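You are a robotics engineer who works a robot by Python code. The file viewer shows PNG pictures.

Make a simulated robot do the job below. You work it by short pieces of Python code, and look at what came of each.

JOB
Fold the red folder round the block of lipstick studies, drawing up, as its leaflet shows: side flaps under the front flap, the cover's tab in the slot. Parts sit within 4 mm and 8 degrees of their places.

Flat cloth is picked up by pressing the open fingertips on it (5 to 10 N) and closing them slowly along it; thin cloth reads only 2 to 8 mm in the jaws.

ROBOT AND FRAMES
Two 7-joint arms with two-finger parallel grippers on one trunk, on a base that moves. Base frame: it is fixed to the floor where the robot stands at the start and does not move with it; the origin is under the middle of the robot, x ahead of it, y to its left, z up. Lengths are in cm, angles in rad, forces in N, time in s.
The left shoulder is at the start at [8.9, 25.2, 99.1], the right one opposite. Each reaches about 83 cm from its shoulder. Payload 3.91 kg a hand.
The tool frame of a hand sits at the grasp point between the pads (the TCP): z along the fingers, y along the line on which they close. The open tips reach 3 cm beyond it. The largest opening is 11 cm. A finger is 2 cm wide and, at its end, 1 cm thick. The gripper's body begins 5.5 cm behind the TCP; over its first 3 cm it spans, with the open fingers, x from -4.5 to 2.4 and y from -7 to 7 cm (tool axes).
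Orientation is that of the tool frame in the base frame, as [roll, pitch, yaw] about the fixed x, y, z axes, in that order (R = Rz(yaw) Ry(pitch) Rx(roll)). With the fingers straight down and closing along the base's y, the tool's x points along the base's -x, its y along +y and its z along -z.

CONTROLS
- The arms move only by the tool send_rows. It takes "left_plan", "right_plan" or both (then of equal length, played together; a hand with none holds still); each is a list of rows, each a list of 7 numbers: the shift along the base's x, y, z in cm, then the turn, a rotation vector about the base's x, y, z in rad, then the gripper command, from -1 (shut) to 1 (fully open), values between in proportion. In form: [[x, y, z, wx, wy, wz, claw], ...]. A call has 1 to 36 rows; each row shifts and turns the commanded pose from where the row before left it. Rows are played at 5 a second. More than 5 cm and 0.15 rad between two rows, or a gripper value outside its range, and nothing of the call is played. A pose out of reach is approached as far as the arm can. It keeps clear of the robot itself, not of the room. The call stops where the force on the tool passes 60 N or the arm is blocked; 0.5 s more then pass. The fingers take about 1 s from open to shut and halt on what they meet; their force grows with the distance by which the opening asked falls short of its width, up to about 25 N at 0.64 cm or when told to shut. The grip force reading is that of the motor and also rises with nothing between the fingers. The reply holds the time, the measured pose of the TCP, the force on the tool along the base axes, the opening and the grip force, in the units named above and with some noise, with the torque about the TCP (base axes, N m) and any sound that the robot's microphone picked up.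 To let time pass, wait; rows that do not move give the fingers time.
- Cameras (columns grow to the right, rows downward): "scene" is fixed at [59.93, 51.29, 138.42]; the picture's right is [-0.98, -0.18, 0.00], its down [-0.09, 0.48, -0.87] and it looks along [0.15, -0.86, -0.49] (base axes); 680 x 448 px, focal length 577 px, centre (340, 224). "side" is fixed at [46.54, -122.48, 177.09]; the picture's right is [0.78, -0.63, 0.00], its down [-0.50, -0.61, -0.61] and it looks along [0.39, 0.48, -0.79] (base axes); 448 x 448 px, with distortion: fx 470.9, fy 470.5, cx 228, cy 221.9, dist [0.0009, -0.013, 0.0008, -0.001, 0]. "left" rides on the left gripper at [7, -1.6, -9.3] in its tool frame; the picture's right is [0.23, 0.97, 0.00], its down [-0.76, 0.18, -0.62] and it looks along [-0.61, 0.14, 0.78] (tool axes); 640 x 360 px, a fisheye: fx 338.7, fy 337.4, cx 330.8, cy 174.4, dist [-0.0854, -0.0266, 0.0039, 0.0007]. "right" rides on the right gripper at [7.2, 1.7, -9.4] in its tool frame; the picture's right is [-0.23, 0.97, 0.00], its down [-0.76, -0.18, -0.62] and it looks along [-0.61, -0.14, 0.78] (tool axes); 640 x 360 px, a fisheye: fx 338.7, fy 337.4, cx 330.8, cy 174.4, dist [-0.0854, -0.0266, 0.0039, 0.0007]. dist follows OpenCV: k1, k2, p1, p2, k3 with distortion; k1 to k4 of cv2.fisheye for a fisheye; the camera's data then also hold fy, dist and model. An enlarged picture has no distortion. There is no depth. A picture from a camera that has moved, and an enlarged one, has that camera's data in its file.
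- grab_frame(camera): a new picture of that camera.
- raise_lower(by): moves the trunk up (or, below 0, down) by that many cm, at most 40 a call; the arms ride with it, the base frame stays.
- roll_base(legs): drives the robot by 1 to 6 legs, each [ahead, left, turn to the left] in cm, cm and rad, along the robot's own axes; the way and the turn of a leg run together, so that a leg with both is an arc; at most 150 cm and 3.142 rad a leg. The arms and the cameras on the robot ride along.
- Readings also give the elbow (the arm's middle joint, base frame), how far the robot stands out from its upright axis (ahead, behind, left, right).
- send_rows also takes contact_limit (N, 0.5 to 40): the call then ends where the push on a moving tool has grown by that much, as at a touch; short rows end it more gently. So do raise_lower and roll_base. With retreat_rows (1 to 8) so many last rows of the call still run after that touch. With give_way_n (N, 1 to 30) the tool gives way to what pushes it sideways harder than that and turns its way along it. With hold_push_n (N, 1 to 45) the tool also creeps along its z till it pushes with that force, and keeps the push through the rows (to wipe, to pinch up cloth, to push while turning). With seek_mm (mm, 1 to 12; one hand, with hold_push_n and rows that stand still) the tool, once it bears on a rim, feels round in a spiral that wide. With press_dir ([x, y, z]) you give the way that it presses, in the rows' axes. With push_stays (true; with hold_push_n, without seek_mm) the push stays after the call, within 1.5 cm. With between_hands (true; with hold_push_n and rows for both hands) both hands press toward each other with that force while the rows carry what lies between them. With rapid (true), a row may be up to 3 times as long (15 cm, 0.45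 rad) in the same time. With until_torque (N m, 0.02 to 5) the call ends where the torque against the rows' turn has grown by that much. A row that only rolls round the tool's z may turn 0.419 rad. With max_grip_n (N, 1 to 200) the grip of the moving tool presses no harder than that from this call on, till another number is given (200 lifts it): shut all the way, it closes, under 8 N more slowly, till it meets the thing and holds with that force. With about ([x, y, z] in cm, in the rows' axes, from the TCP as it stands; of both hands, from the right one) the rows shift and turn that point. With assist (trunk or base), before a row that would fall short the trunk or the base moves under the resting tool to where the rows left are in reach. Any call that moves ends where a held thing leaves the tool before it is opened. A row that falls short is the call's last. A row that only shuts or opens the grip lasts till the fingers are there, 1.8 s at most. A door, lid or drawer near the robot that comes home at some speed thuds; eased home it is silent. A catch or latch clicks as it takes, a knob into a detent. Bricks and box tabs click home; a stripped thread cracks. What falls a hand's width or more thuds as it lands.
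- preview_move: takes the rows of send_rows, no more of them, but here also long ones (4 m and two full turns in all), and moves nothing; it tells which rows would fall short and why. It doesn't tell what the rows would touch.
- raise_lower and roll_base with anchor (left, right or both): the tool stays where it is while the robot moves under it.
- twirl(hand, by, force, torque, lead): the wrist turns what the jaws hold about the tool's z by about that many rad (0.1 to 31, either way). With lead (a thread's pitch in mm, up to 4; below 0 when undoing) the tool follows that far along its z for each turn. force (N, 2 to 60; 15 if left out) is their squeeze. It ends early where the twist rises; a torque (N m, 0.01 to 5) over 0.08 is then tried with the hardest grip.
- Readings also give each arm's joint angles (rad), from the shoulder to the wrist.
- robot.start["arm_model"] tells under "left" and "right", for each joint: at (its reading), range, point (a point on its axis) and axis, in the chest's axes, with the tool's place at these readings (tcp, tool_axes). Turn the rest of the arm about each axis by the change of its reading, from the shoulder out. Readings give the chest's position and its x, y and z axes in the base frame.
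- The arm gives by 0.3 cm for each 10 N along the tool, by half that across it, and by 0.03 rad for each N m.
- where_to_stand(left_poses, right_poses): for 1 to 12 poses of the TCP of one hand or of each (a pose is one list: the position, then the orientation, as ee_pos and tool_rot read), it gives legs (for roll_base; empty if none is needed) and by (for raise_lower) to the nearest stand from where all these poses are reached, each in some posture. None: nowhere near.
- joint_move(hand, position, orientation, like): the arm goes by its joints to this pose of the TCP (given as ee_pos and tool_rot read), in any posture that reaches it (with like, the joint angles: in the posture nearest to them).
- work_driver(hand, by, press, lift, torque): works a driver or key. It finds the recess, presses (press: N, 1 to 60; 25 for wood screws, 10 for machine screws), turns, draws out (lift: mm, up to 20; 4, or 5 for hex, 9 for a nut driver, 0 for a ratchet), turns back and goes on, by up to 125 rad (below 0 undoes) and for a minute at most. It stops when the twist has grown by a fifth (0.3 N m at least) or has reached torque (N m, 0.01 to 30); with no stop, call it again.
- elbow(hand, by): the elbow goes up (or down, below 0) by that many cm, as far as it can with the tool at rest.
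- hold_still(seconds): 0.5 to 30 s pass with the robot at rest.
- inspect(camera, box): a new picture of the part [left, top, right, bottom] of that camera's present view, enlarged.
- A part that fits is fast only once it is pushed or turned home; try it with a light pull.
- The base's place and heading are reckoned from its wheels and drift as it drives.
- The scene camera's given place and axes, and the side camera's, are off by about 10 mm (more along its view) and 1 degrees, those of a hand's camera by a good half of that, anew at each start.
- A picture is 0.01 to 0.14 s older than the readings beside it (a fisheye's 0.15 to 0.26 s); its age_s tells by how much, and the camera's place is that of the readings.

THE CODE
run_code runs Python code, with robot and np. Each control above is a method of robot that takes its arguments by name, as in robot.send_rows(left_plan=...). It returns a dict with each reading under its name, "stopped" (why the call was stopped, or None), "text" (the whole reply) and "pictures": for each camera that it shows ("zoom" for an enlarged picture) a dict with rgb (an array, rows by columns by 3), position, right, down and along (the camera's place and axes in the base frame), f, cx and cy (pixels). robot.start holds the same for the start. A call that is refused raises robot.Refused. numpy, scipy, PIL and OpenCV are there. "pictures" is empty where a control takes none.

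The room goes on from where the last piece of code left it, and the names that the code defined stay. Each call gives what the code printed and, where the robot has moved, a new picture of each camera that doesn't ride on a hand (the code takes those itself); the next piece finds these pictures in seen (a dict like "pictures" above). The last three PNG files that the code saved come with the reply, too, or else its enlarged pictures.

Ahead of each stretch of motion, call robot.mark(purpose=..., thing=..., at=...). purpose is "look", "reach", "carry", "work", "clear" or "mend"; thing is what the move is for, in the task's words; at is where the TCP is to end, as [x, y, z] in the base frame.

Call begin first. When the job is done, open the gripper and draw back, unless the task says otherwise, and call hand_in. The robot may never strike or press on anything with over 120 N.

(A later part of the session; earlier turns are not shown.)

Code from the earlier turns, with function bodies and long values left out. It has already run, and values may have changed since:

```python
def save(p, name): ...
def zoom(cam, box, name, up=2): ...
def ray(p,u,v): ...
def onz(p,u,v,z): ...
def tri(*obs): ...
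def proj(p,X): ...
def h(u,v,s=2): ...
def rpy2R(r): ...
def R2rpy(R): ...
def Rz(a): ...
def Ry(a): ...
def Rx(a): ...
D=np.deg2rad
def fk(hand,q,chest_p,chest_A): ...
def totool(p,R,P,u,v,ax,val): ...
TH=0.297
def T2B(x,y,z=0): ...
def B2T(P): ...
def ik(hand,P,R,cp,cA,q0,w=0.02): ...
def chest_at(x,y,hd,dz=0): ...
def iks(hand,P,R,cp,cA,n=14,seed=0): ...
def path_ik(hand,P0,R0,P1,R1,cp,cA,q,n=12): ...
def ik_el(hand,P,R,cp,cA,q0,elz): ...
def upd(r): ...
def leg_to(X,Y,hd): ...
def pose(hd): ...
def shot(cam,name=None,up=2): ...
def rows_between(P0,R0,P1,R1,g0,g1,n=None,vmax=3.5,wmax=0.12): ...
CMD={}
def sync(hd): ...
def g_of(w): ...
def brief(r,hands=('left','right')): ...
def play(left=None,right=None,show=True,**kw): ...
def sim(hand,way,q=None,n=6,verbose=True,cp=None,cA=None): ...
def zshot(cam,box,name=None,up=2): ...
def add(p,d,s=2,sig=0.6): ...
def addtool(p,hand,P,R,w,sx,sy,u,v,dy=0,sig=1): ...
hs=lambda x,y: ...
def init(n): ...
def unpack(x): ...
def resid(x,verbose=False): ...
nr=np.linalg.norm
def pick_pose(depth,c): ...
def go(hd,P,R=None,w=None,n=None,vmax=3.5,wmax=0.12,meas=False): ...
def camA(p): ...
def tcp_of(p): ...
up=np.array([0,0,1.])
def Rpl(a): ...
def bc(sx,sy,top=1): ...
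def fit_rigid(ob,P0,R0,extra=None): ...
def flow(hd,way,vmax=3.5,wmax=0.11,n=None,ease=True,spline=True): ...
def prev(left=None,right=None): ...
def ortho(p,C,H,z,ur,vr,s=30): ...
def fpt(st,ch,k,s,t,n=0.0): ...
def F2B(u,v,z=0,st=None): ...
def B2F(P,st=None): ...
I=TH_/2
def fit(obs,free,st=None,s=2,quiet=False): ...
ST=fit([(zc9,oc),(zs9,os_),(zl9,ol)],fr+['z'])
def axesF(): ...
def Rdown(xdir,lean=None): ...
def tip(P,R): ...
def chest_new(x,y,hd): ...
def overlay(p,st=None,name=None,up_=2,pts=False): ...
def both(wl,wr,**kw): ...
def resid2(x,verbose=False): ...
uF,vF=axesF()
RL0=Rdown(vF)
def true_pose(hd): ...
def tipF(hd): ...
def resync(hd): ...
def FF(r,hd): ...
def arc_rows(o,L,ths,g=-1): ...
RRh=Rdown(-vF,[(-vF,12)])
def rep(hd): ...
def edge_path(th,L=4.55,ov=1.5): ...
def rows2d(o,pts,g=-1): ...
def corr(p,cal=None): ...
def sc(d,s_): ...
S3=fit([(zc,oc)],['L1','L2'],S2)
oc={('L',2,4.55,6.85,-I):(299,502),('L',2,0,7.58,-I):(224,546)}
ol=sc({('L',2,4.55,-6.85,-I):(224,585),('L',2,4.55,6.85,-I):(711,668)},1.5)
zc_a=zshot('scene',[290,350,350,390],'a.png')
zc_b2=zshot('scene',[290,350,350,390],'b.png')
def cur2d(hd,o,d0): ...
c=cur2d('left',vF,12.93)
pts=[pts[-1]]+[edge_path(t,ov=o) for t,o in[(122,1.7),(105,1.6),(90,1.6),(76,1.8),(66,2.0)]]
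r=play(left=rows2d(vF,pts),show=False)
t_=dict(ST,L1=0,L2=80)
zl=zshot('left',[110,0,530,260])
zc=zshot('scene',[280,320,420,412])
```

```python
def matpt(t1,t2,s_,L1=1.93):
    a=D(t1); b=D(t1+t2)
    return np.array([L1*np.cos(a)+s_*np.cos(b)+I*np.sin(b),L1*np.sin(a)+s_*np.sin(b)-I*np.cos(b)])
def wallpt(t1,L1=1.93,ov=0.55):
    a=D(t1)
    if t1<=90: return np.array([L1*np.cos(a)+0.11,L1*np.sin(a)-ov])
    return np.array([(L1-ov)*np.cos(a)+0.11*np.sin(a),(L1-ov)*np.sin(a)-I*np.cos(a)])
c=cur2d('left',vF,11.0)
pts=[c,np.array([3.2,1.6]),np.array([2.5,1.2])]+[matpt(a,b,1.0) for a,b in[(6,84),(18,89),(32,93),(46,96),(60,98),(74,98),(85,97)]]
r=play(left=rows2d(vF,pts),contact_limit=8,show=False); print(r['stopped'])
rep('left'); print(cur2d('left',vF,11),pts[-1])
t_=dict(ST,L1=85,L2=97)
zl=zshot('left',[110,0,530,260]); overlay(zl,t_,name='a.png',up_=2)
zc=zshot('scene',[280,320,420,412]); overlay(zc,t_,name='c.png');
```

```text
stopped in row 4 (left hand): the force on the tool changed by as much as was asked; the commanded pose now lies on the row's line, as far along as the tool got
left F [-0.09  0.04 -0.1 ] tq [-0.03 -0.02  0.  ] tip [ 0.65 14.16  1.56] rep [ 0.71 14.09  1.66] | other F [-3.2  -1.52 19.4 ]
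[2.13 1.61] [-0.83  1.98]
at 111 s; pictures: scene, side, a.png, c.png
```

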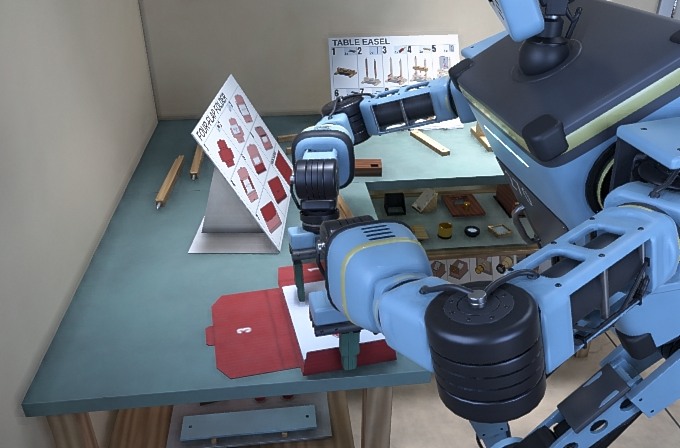

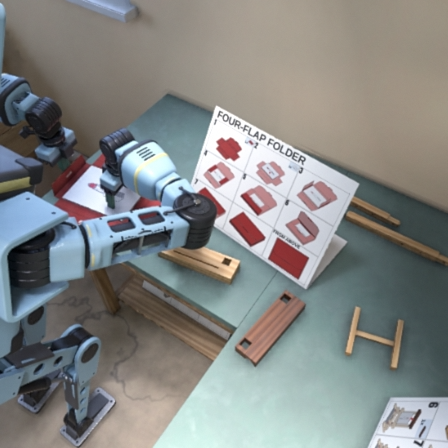

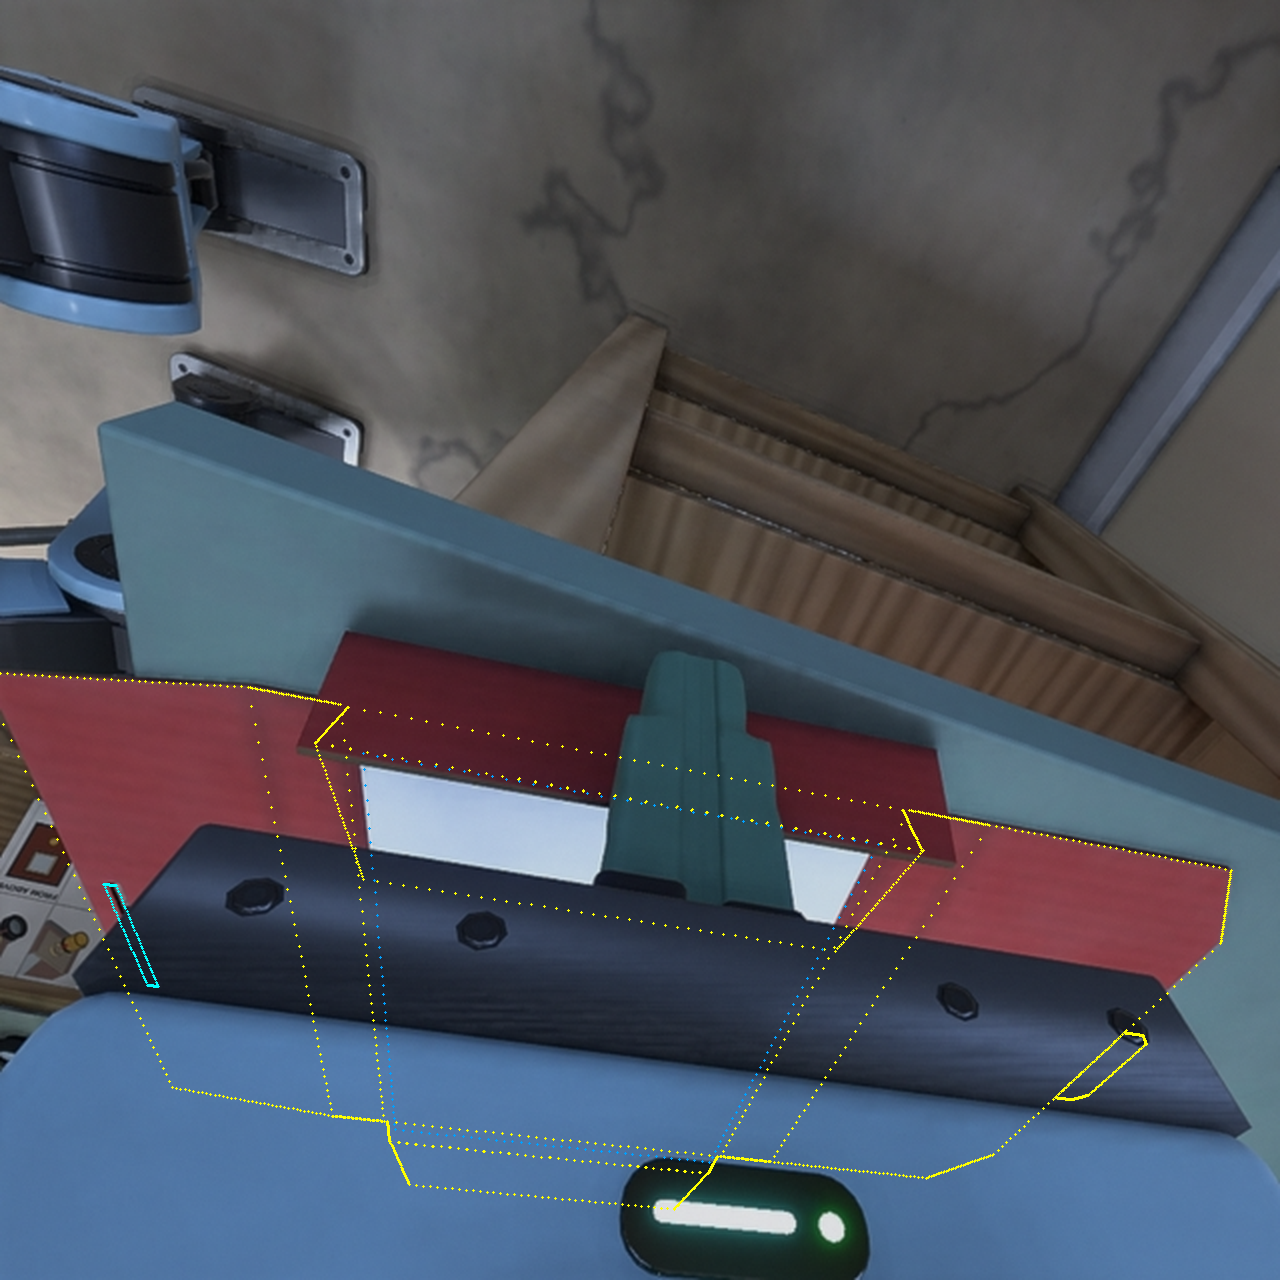

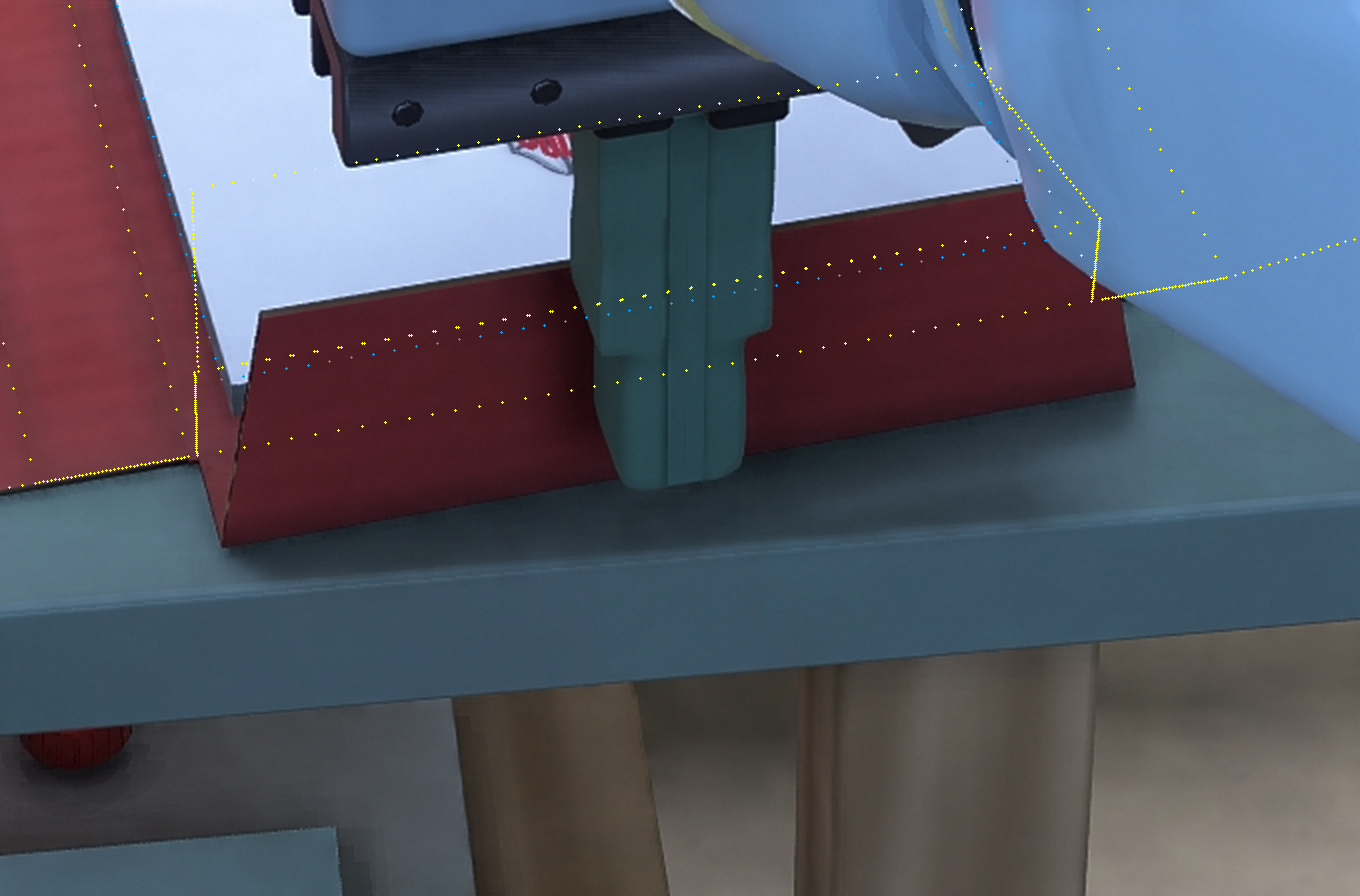

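```python
c=cur2d('left',vF,11.0)
pts=[c]+[matpt(a,b,1.5) for a,b in[(4,86),(8,89),(12,92),(17,95),(22,98),(28,100)]]
r=play(left=rows2d(vF,pts),contact_limit=14,show=False); print(r['stopped'],FF(r,'left'))
rep('left'); print(cur2d('left',vF,11),pts[-1])
t_=dict(ST,L1=28,L2=100)
zl=zshot('left',[110,0,530,260]); overlay(zl,t_,name='a.png',up_=1.5)
zc=zshot('scene',[280,320,420,412]); overlay(zc,t_,name='c.png');
```

```text
None [-1.03  2.11  1.2 ]
left F [0.04 1.3  1.1 ] tq [ 0.03 -0.03 -0.01] tip [ 0.64 12.85  2.15] rep [ 0.54 12.89  2.11] | other F [-4.23 -1.61 19.6 ]
[0.87 2.13] [0.86 2.15]
at 113 s; pictures: scene, side, a.png, c.png
```

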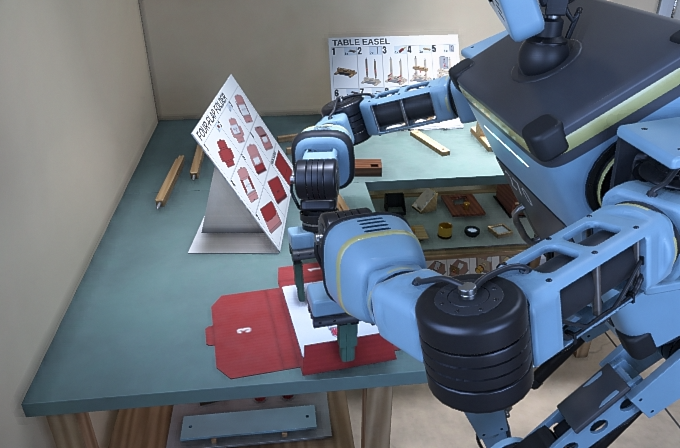

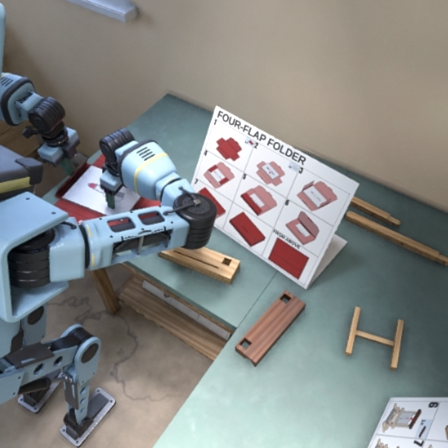

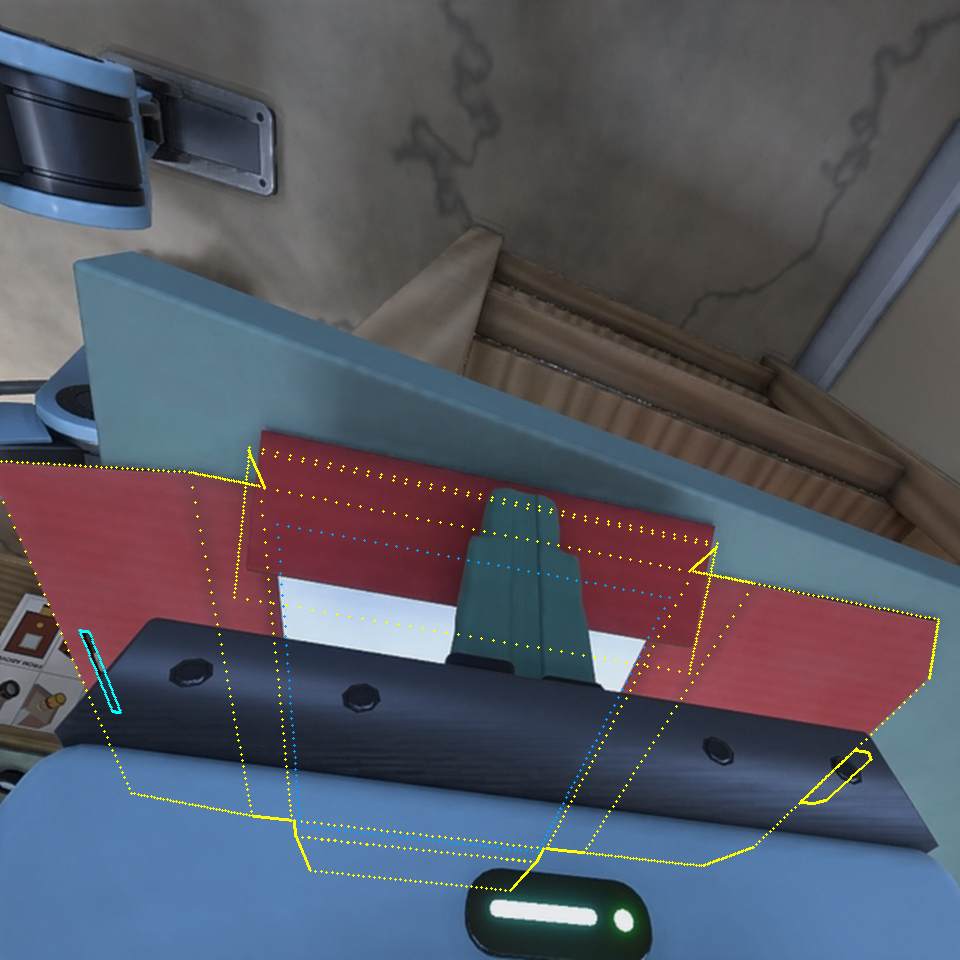

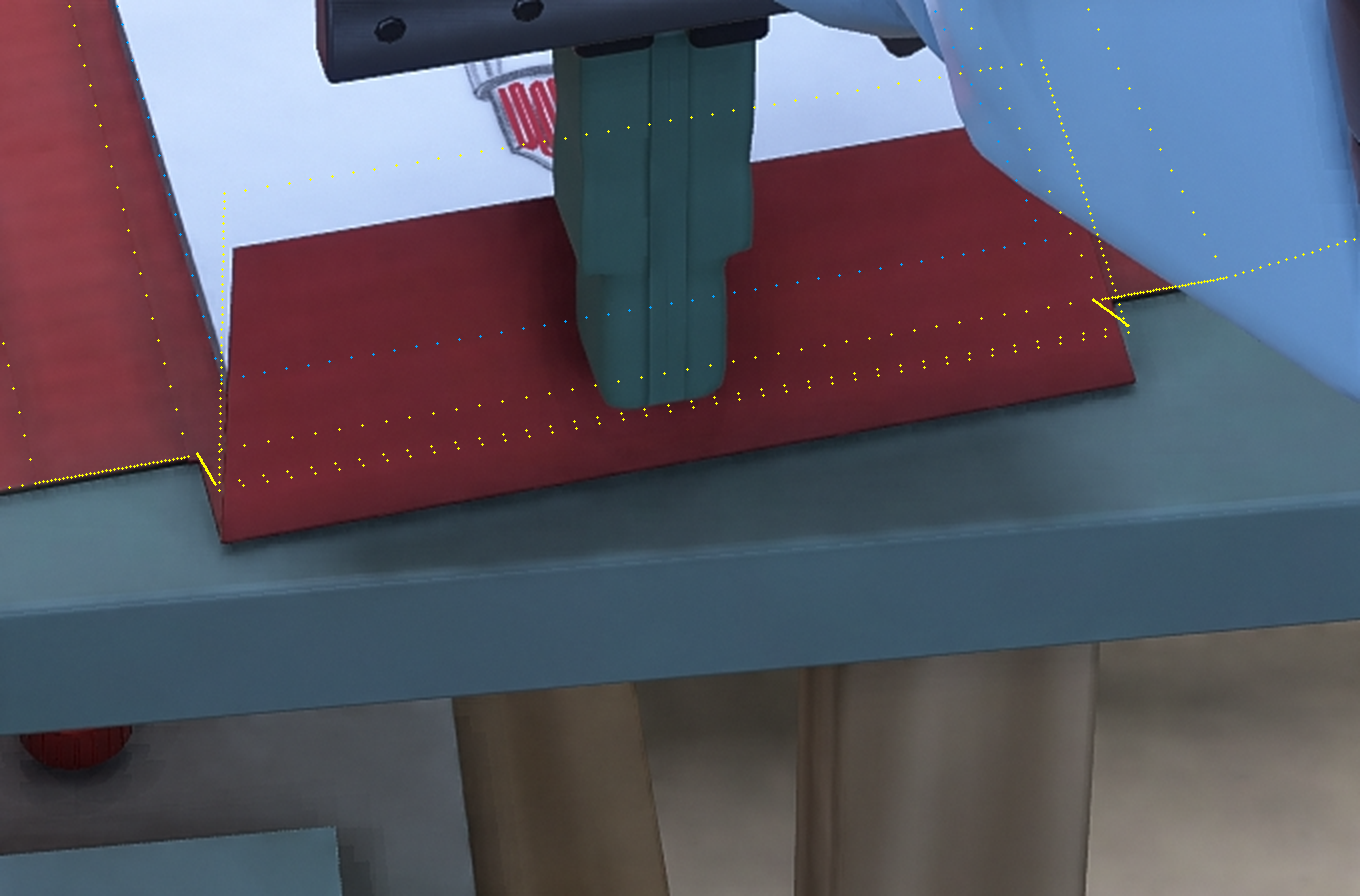

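```python
robot.mark(purpose='reach',thing="cover's tab",at=list(tip(F2B(23.2,0,0),RL0)))
resync('left'); resync('right'); CMD['right'][0]=CMD['right'][0]-up*0.85
RRc=Rdown(-vF,[(-uF,14),(-vF,8)])
pl=both([(tip(F2B(0.8,14.2,4.0),RL0),RL0,0),(tip(F2B(3,14.5,6.5),RL0),RL0,0),(tip(F2B(12,9,6.5),RL0),RL0,0)],[(tip(F2B(0,-5,2.2),RRh),RRh,7.2),(tip(F2B(3,-3.5,3.5),RRc),RRc,0)],vmax=2.4)
t=prev(**pl); print(t)
if t.startswith('every'):
    r=play(**pl)
    gT=T2B(-24,56.5); r=upd(robot.roll_base(legs=[leg_to(gT[0],gT[1],TH+0.03)])); brief(r); print(r['robot x, y, heading'])
    r=upd(robot.hold_still(seconds=0.5))
    ST.update(L1=0,L2=77)
    zl=zshot('left',[110,0,530,260]); overlay(zl,name='a.png'); zr=zshot('right',[110,0,530,260]); overlay(zr,name='b.png')
```

```text
every row is in reach
t 116.0 stopped=None
 left P[ 82.31 -14.83  83.51] T[24.89 66.6  83.51] rpy[3.139, -0.002, 1.994] F[0.2, 0.5, 0.3] tq[0.03, 0.03, 0.03] w0.00 gf17.3
    q[ 2.09  0.38 -1.65  1.51  1.54 -1.48 -0.35] elbowT[  8.4   92.16 105.32]
 right P[ 78.79 -30.68  80.44] T[16.89 52.48 80.44] rpy[-2.895, 0.137, -1.155] F[-0.4, -0.1, -0.3] tq[-0.02, 0.0, -0.01] w0.01 gf19.5
    q[ 1.8   0.51 -1.47  2.    1.07 -1.46 -0.16] elbowT[ 7.91 19.16 97.47] 
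left joints allow a turn about the tool's z of: [2.618, -3.316]
right joints allow a turn about the tool's z of: [3.665, -2.967] chest [38.2, -38.65, 107.98]
t 117.5 stopped=None
 left P[ 88.01 -13.18  83.64] T[30.82 66.51 83.64] rpy[3.139, -0.002, 1.992] F[0.5, 0.7, -0.2] tq[0.0, -0.01, 0.03] w0.00 gf17.2
    q[ 2.09  0.38 -1.65  1.51  1.54 -1.48 -0.35] elbowT[ 14.38  92.22 105.39]
 right P[ 84.37 -29.09  80.44] T[22.69 52.36 80.44] rpy[-2.895, 0.137, -1.157] F[0.3, 0.0, 0.8] tq[-0.04, -0.01, -0.04] w0.01 gf20.2
    q[ 1.8   0.51 -1.47  2.    1.07 -1.46 -0.16] elbowT[13.61 18.76 97.32]  chest [43.86, -36.86, 107.89]
[38.63, -38.96, 0.329]
at 118 s; pictures: scene, side, a.png, b.png
```

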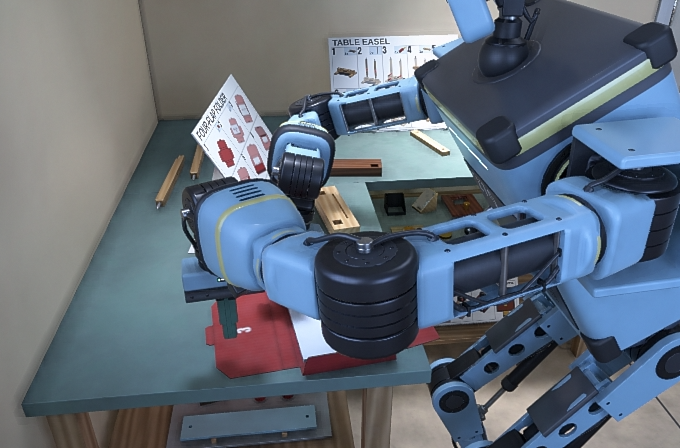

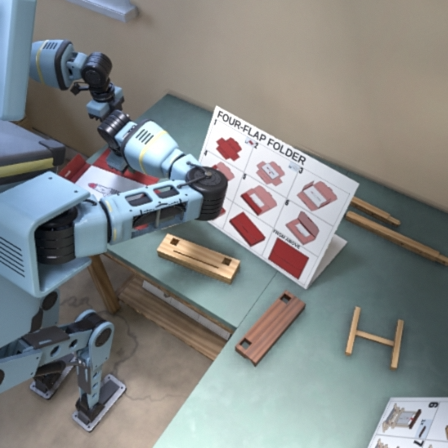

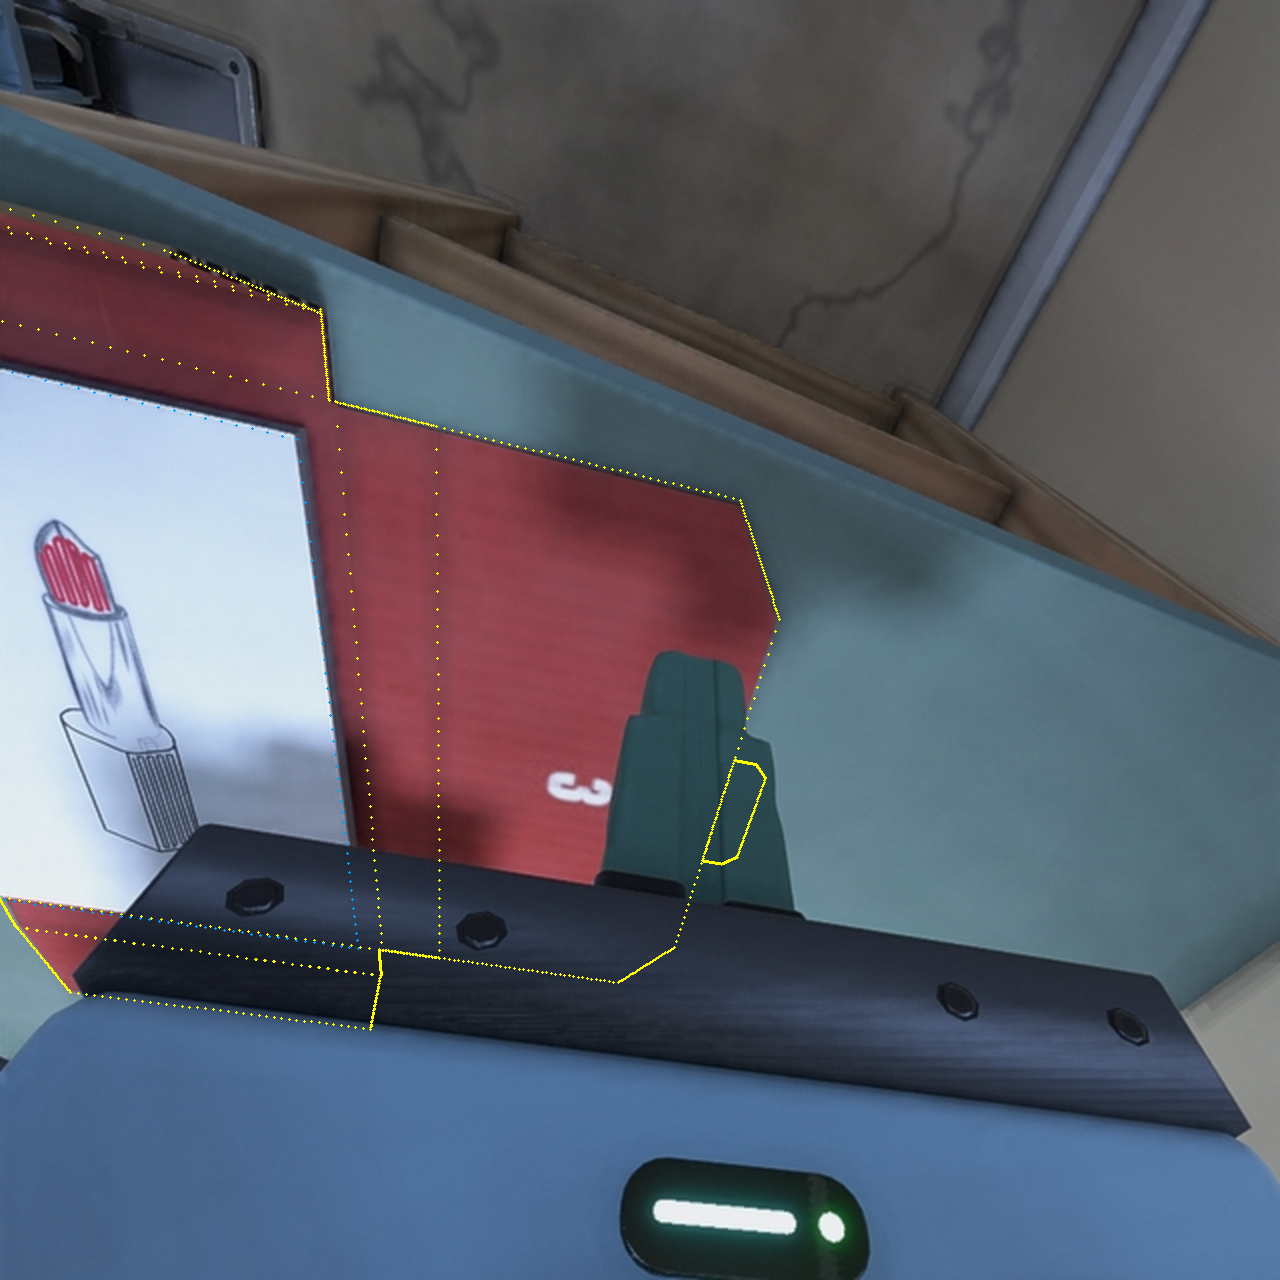

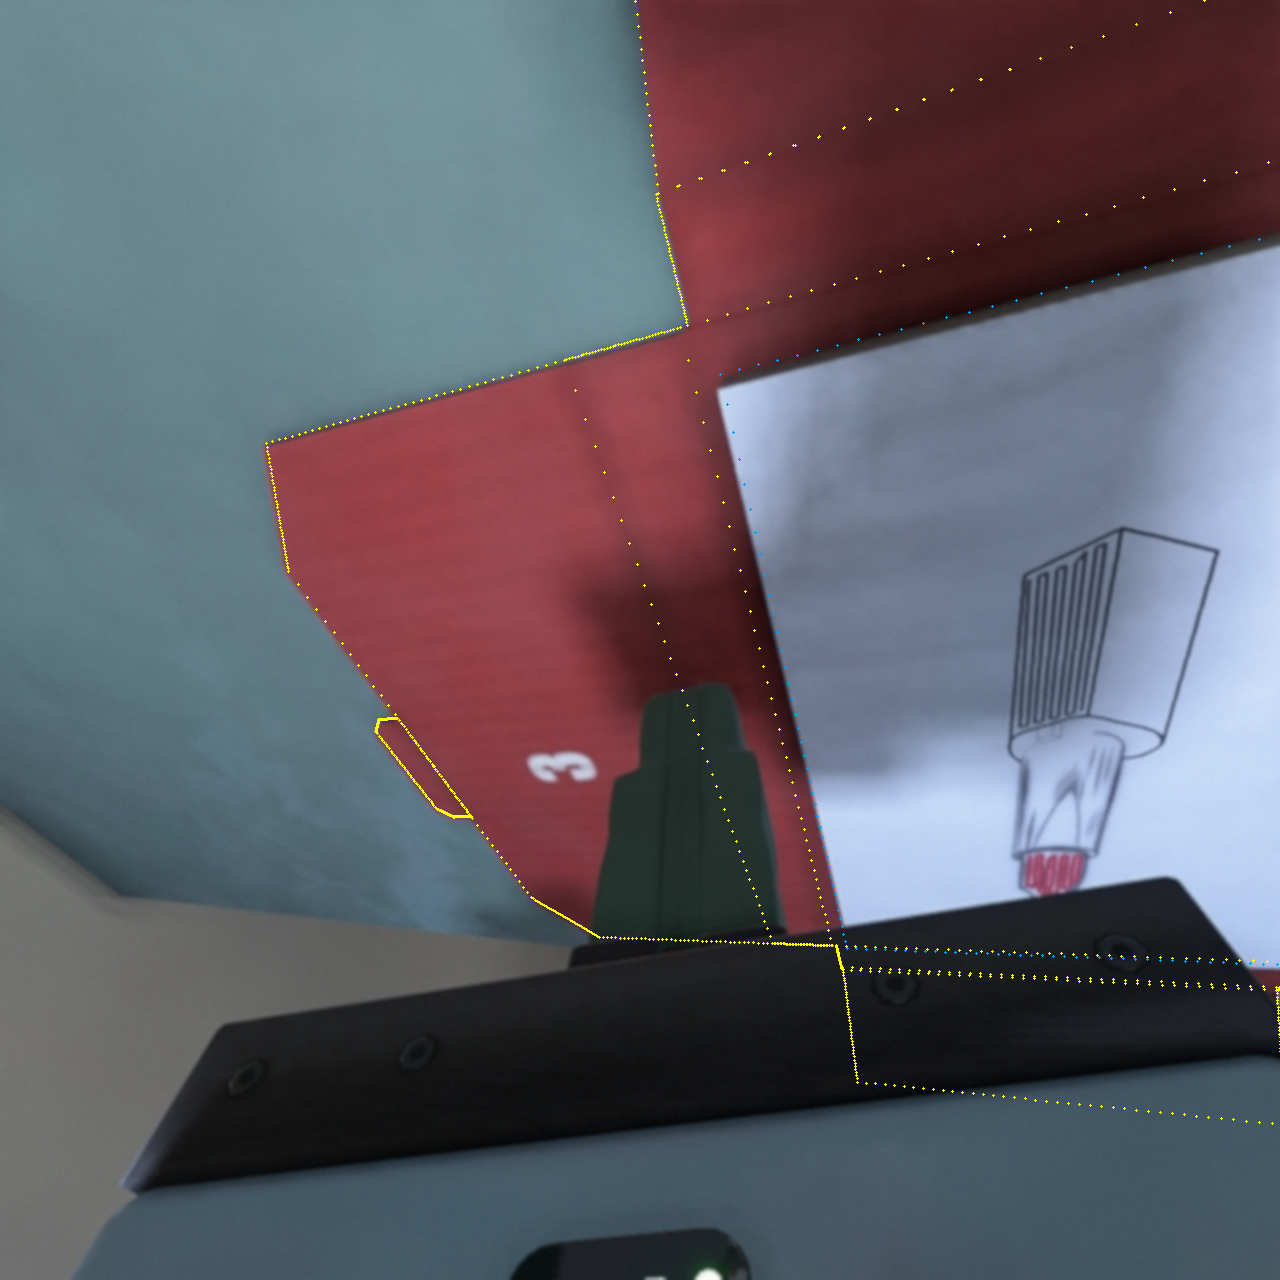

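```python
resync('left'); resync('right')
RLt=Rdown(vF,[(-uF,0.8)])
pl=both([(tip(F2B(22.5,3,3.5),RLt),RLt,0),(tip(F2B(23.3,0.5,0.35),RLt),RLt,0)],[(tip(F2B(11.5,-1.8,2.0),RRc),RRc,0),(tip(F2B(12.5,-1.5,0.75),RRc),RRc,0)],vmax=2.0)
ext=dict(left=pl['left']+[list(-uF*2.6+up*0.5)+[0,0,0,-1]],right=pl['right']+[[0,0,-0.3,0,0,0,-1]])
t=prev(**ext); print(t)
if t.startswith('every'):
    r=play(**pl)
    robot.mark(purpose='work',thing="cover's tab",at=list(tip(F2B(20.8,0.5,0.6),RL0)))
    r=play(right=[[0,0,0,0,0,0,-1]]*6,hold_push_n=18,press_dir=[0,0,-1],push_stays=True)
    r=play(left=[[0,0,-0.1,0,0,0,-1]]*9,contact_limit=2.5)
    rep('left')
    zl=zshot('left',[230,50,450,240]); overlay(zl,name='a.png')
```

```text
every row is in reach
t 120.5 stopped=None
 left P[ 96.28 -17.89  77.37] T[37.35 59.59 77.37] rpy[3.126, 0.002, 1.991] F[1.0, 0.2, -0.1] tq[-0.03, 0.03, 0.02] w0.00 gf17.0
    q[ 1.97  0.03 -1.65  0.93  1.48 -1.4  -0.56] elbowT[ 15.44  80.93 101.54]
 right P[ 86.75 -25.06  77.6 ] T[26.14 55.52 77.6 ] rpy[-2.897, 0.14, -1.149] F[0.0, 0.3, 0.7] tq[0.02, -0.02, -0.02] w0.01 gf19.5
    q[ 1.77  0.39 -1.49  1.8   1.04 -1.4  -0.24] elbowT[14.45 22.45 96.25] 
left joints allow a turn about the tool's z of: [2.443, -3.491]
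right joints allow a turn about the tool's z of: [4.189, -2.967] chest [43.84, -36.9, 108.08]
t 121.9 stopped=None
 right P[ 86.74 -24.96  77.15] T[26.16 55.62 77.15] rpy[-2.893, 0.136, -1.15] F[-2.2, -1.7, 17.5] tq[-0.16, -0.01, -0.02] w0.01 gf19.3
    q[ 1.77  0.39 -1.49  1.79  1.03 -1.39 -0.25] elbowT[14.5  22.52 95.89] 
right joints allow a turn about the tool's z of: [4.189, -2.967] chest [43.85, -36.96, 107.91]
t 123.9 stopped=stopped in row 7 (left hand): the force on the tool changed by as much as was asked; the commanded pose now lies on the row's line, as far along as the tool got
 left P[ 96.01 -17.95  77.02] T[37.08 59.61 77.02] rpy[3.126, 0.001, 1.991] F[-1.7, 0.3, 0.6] tq[0.02, 0.06, 0.0] w0.00 gf17.2
    q[ 1.96  0.03 -1.65  0.93  1.48 -1.4  -0.57] elbowT[ 15.43  80.75 101.44] 
left joints allow a turn about the tool's z of: [2.443, -3.491]
stopped in row 7 (left hand): the force on the tool changed by as much as was asked; the commanded pose now lies on the row's line, as far along as the tool got chest [43.84, -36.96, 107.91]
left F [ 0.51 -0.34  0.6 ] tq [-0.03 -0.03  0.  ] tip [23.21  0.53 -0.05] rep [23.39  0.59 -0.06] | other F [-2.19 -2.19 17.1 ]
at 124 s; pictures: scene, side, a.png
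```

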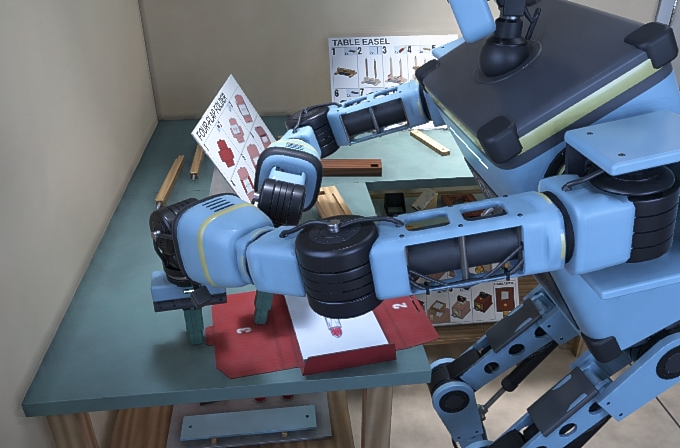

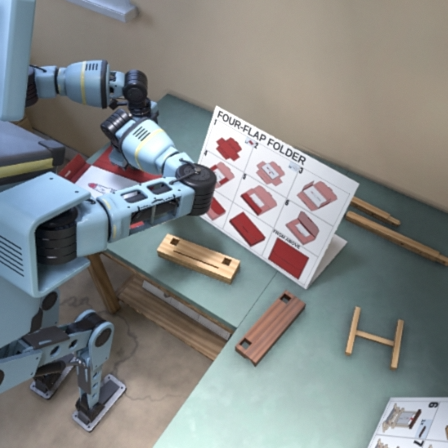

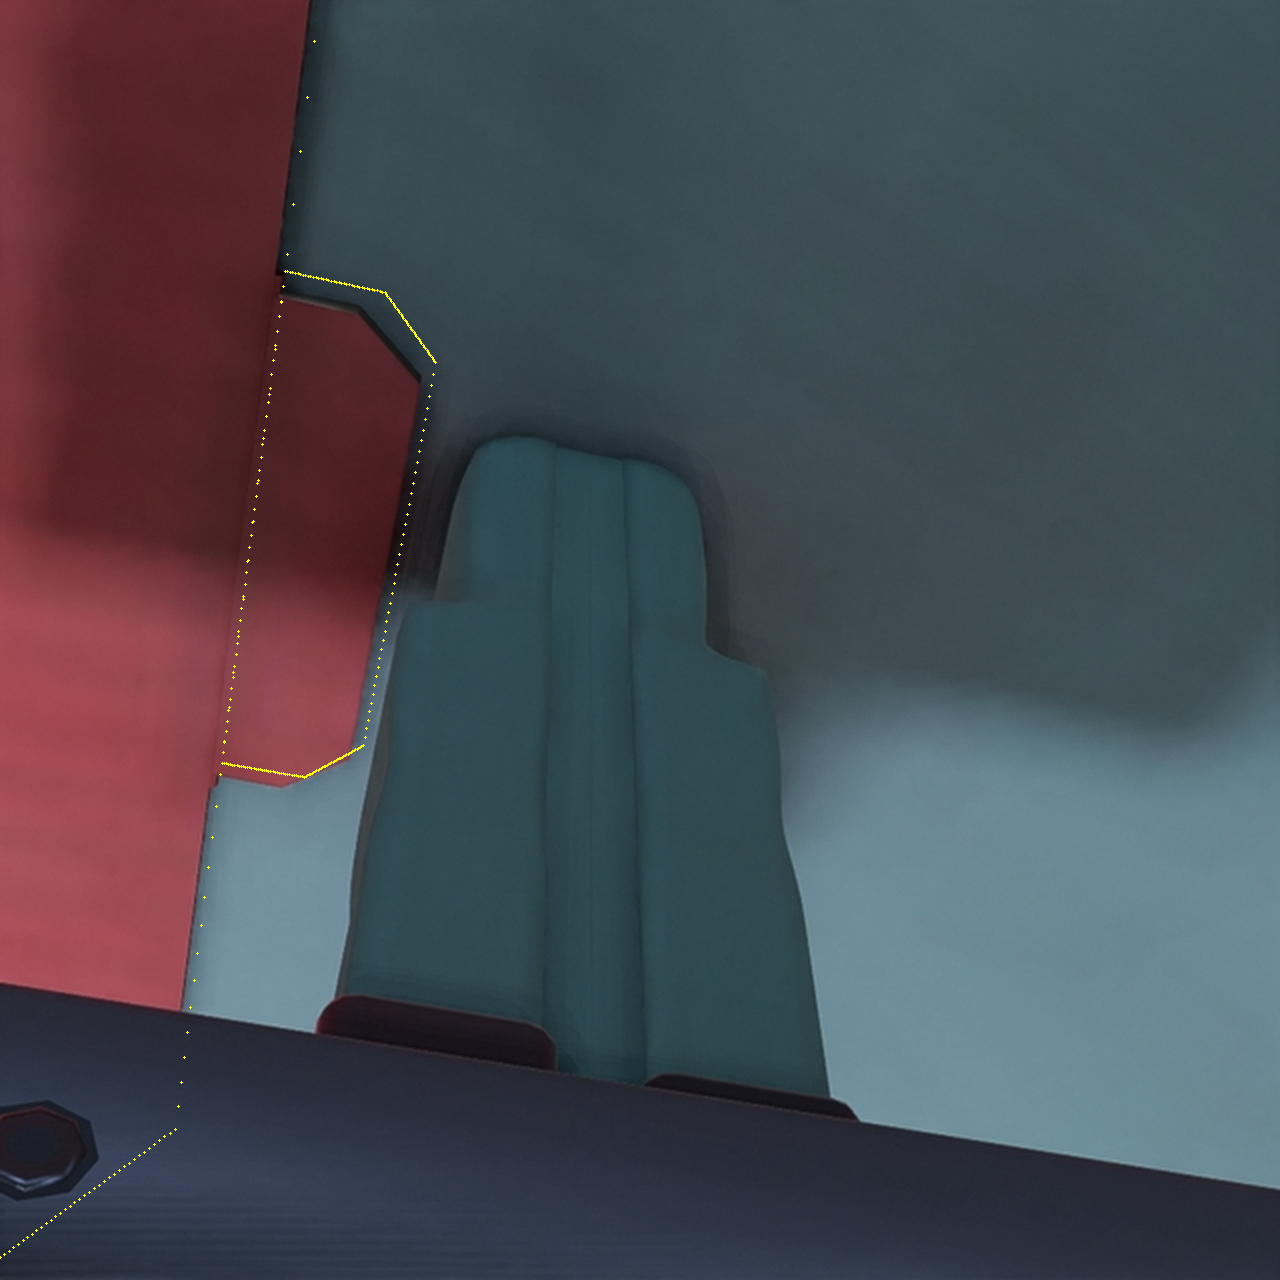

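```python
def pd(v): return [float(x) for x in v]
r=play(left=[list(-uF*0.15-up*0.012)+[0,0,0,-1]]*3+[[0,0,0,0,0,0,-1]]*6,hold_push_n=5,press_dir=pd(-uF),show=False); print(FF(r,'left'),r['stopped'])
rep('left')
zl=zshot('left',[230,50,450,240]); overlay(zl,name='a.png',up_=1.5);
```

```text
[ 4.77 -1.82  0.6 ] None
left F [ 5.38 -1.21 -0.7 ] tq [-0.03 -0.14 -0.01] tip [22.66  0.56  0.01] rep [22.71  0.46  0.02] | other F [-2.61 -2.88 17.6 ]
at 127 s; pictures: scene, side, a.png
```

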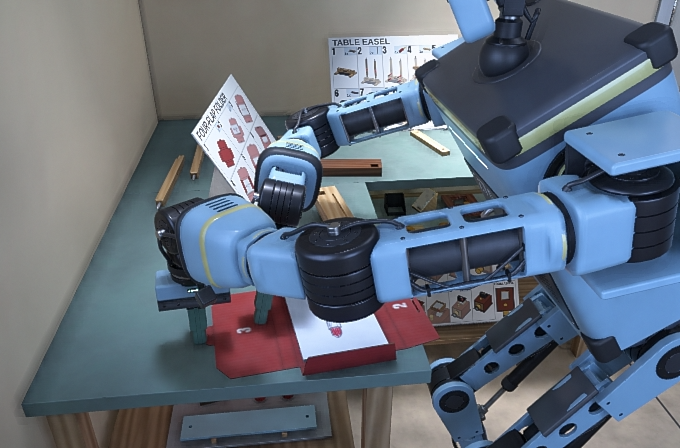

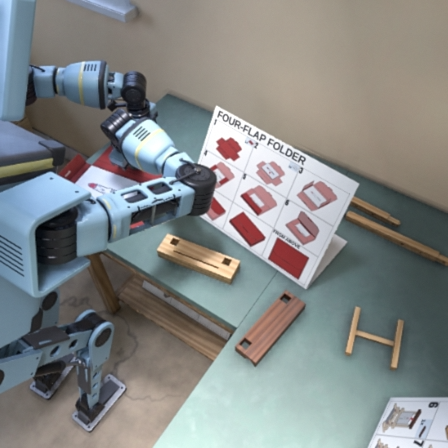

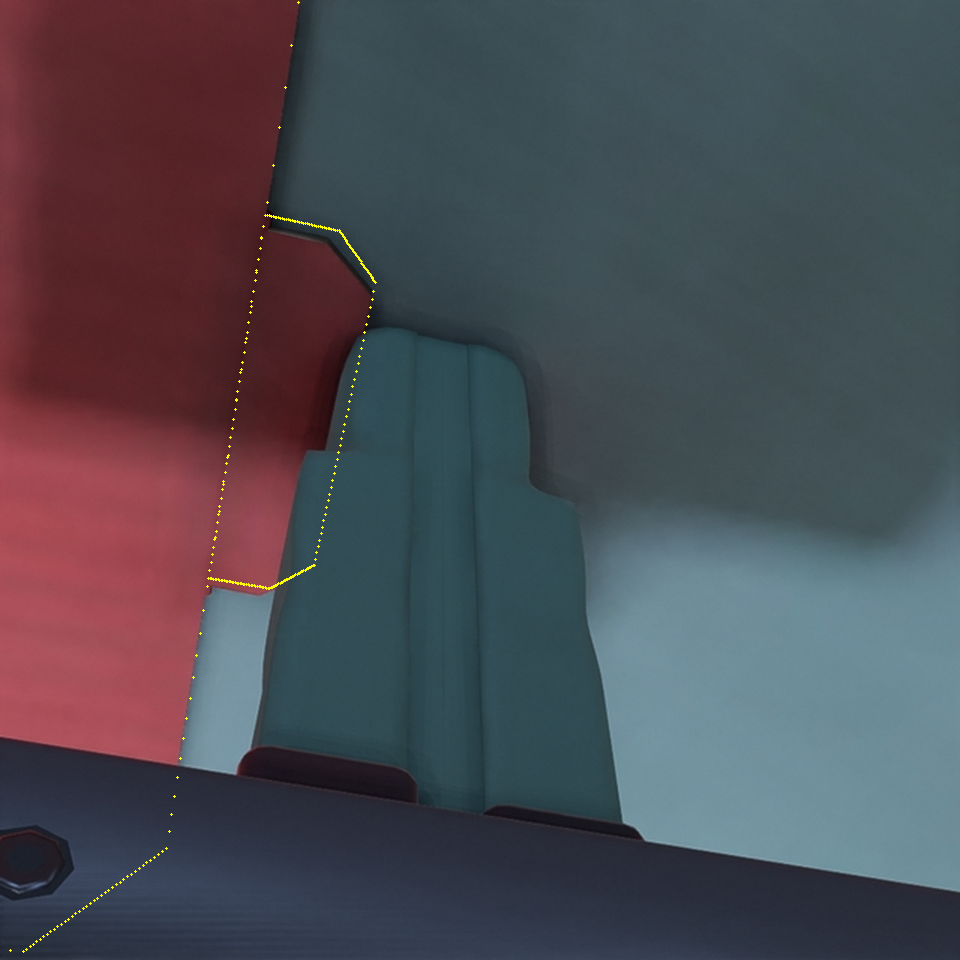

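```python
def radial(o,a): return pd(-(o*np.cos(D(a))+up*np.sin(D(a))))
r=play(left=arc_rows(uF,1.25,[0,5,12,20,28,36,42]),hold_push_n=5,press_dir=radial(uF,18),show=False); F=FF(r,'left'); print(F,r['stopped'])
if nr(F)>2:
    r=play(left=arc_rows(uF,1.2,[42,50,58,66,74,82,88]),hold_push_n=5,press_dir=radial(uF,62),show=False); print(FF(r,'left'),r['stopped'])
rep('left')
zl=zshot('left',[230,50,450,240]); overlay(zl,dict(ST,C3=88),name='a.png',up_=1.5)
zc=zshot('scene',[170,290,270,356]); overlay(zc,dict(ST,C3=88),name='c.png');
```

```text
[ 5.77 -3.25  1.2 ] None
[ 3.17 -0.99  2.3 ] None
left F [ 4.63 -0.44  3.2 ] tq [ 0.03 -0.01  0.06] tip [21.52  0.59  1.35] rep [21.53  0.51  1.28] | other F [-3.54 -2.03 17.2 ]
at 131 s; pictures: scene, side, a.png, c.png
```

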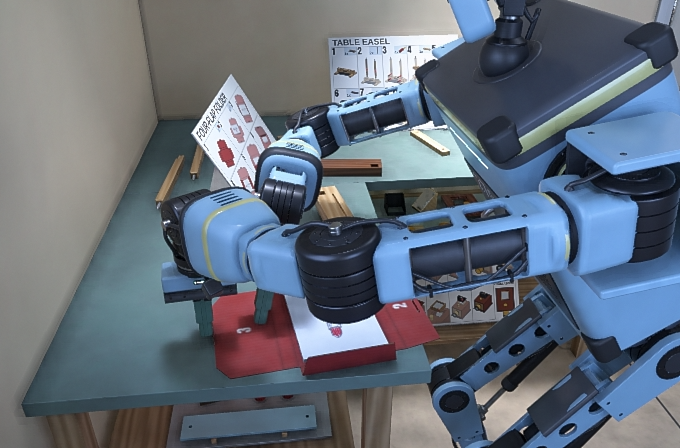

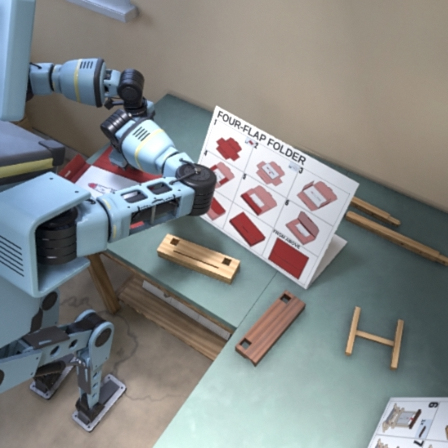

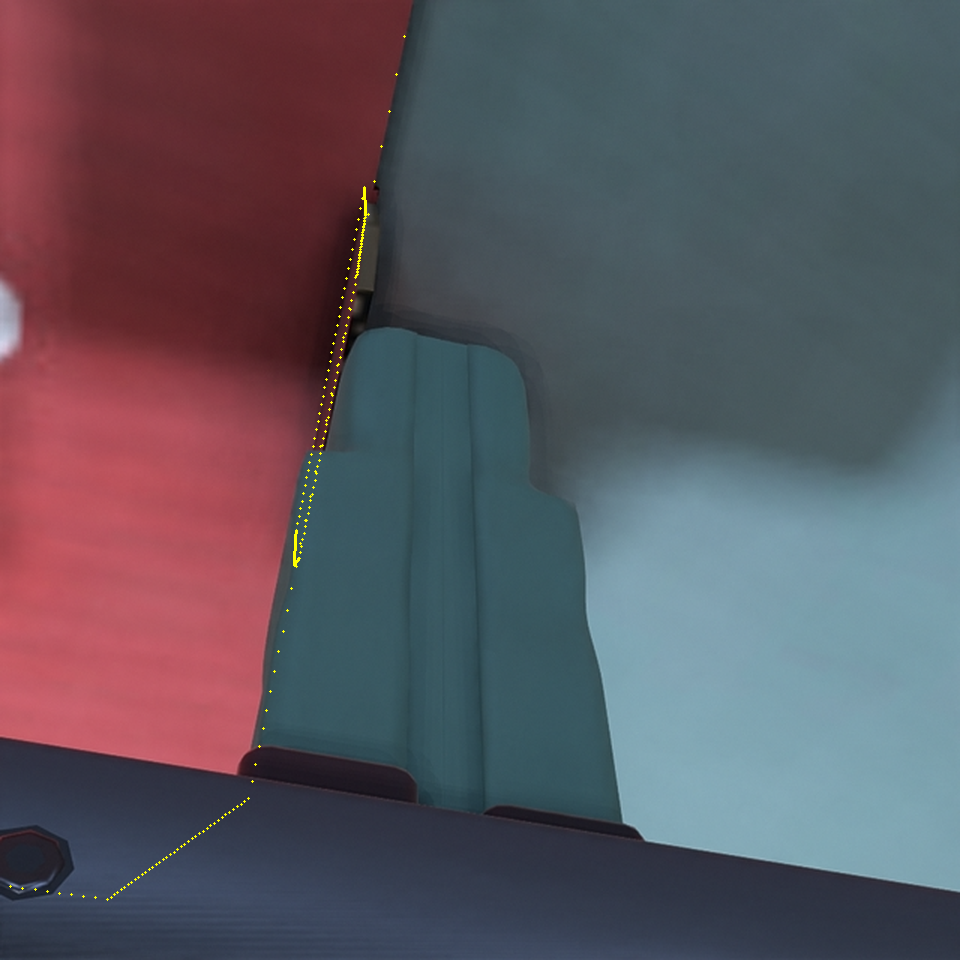

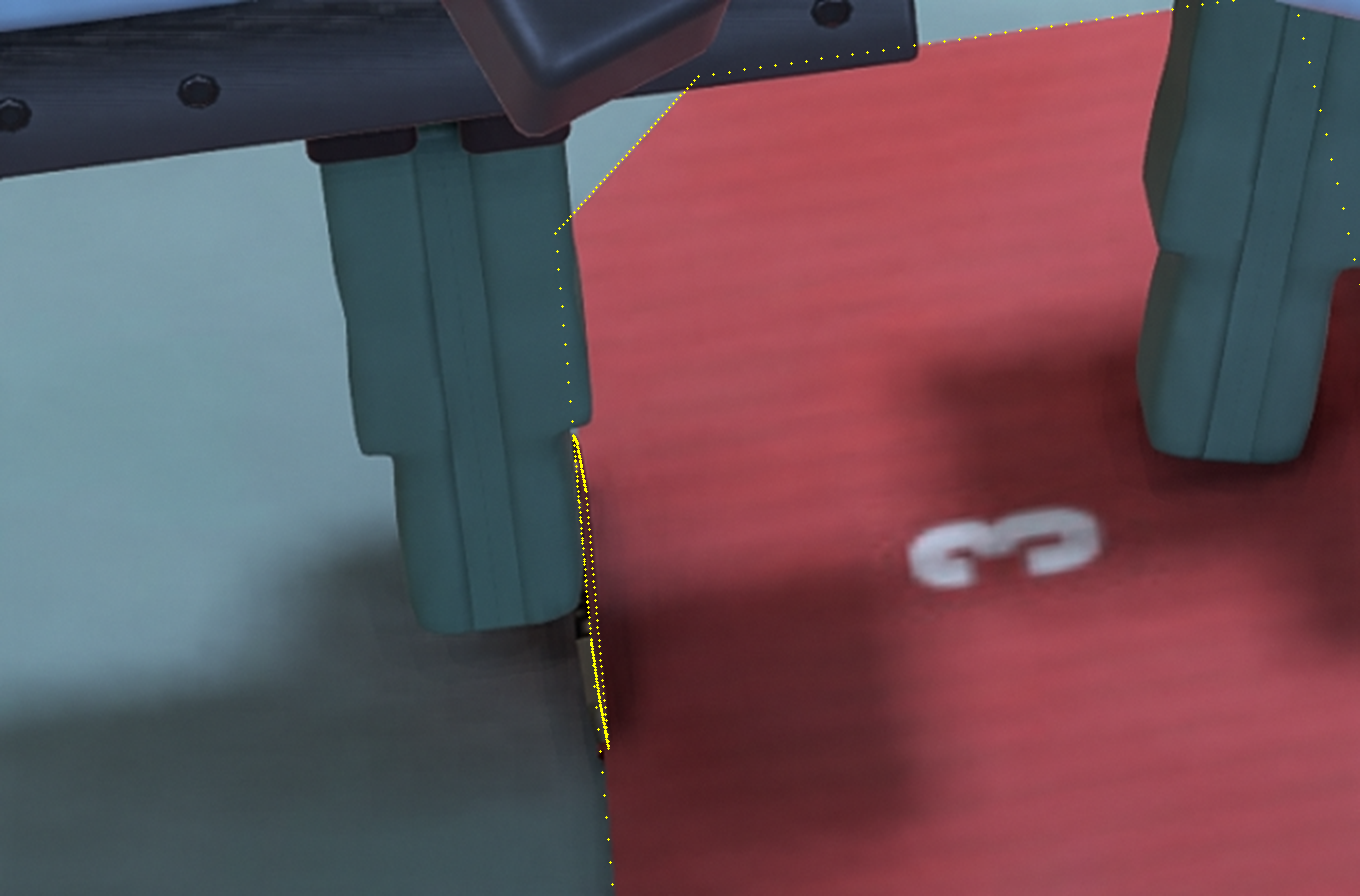

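```python
rows=[[0,0,-0.08,0,0,0,-1]]+arc_rows(uF,1.2,[88,94,100,106,112])
r=play(left=rows,contact_limit=8,show=False); print(FF(r,'left'),r['stopped'])
rep('left'); rep('left')
zl=zshot('left',[270,90,400,200],'a.png',1.5)
zc=zshot('scene',[185,310,245,350],'c.png')
```

```text
[10.71 -1.3   4.8 ] None
left F [ 9.6  -0.59  4.5 ] tq [-0.11  0.65  0.1 ] tip [21.19  0.57  1.31] rep [21.14  0.6   1.33] | other F [-6.92 -3.69 17.9 ]
left F [ 7.94 -0.39  5.6 ] tq [-0.07  0.52  0.14] tip [21.19  0.57  1.31] rep [21.14  0.59  1.33] | other F [-6.09 -3.29 17.2 ]
at 134 s; pictures: scene, side, a.png, c.png
```

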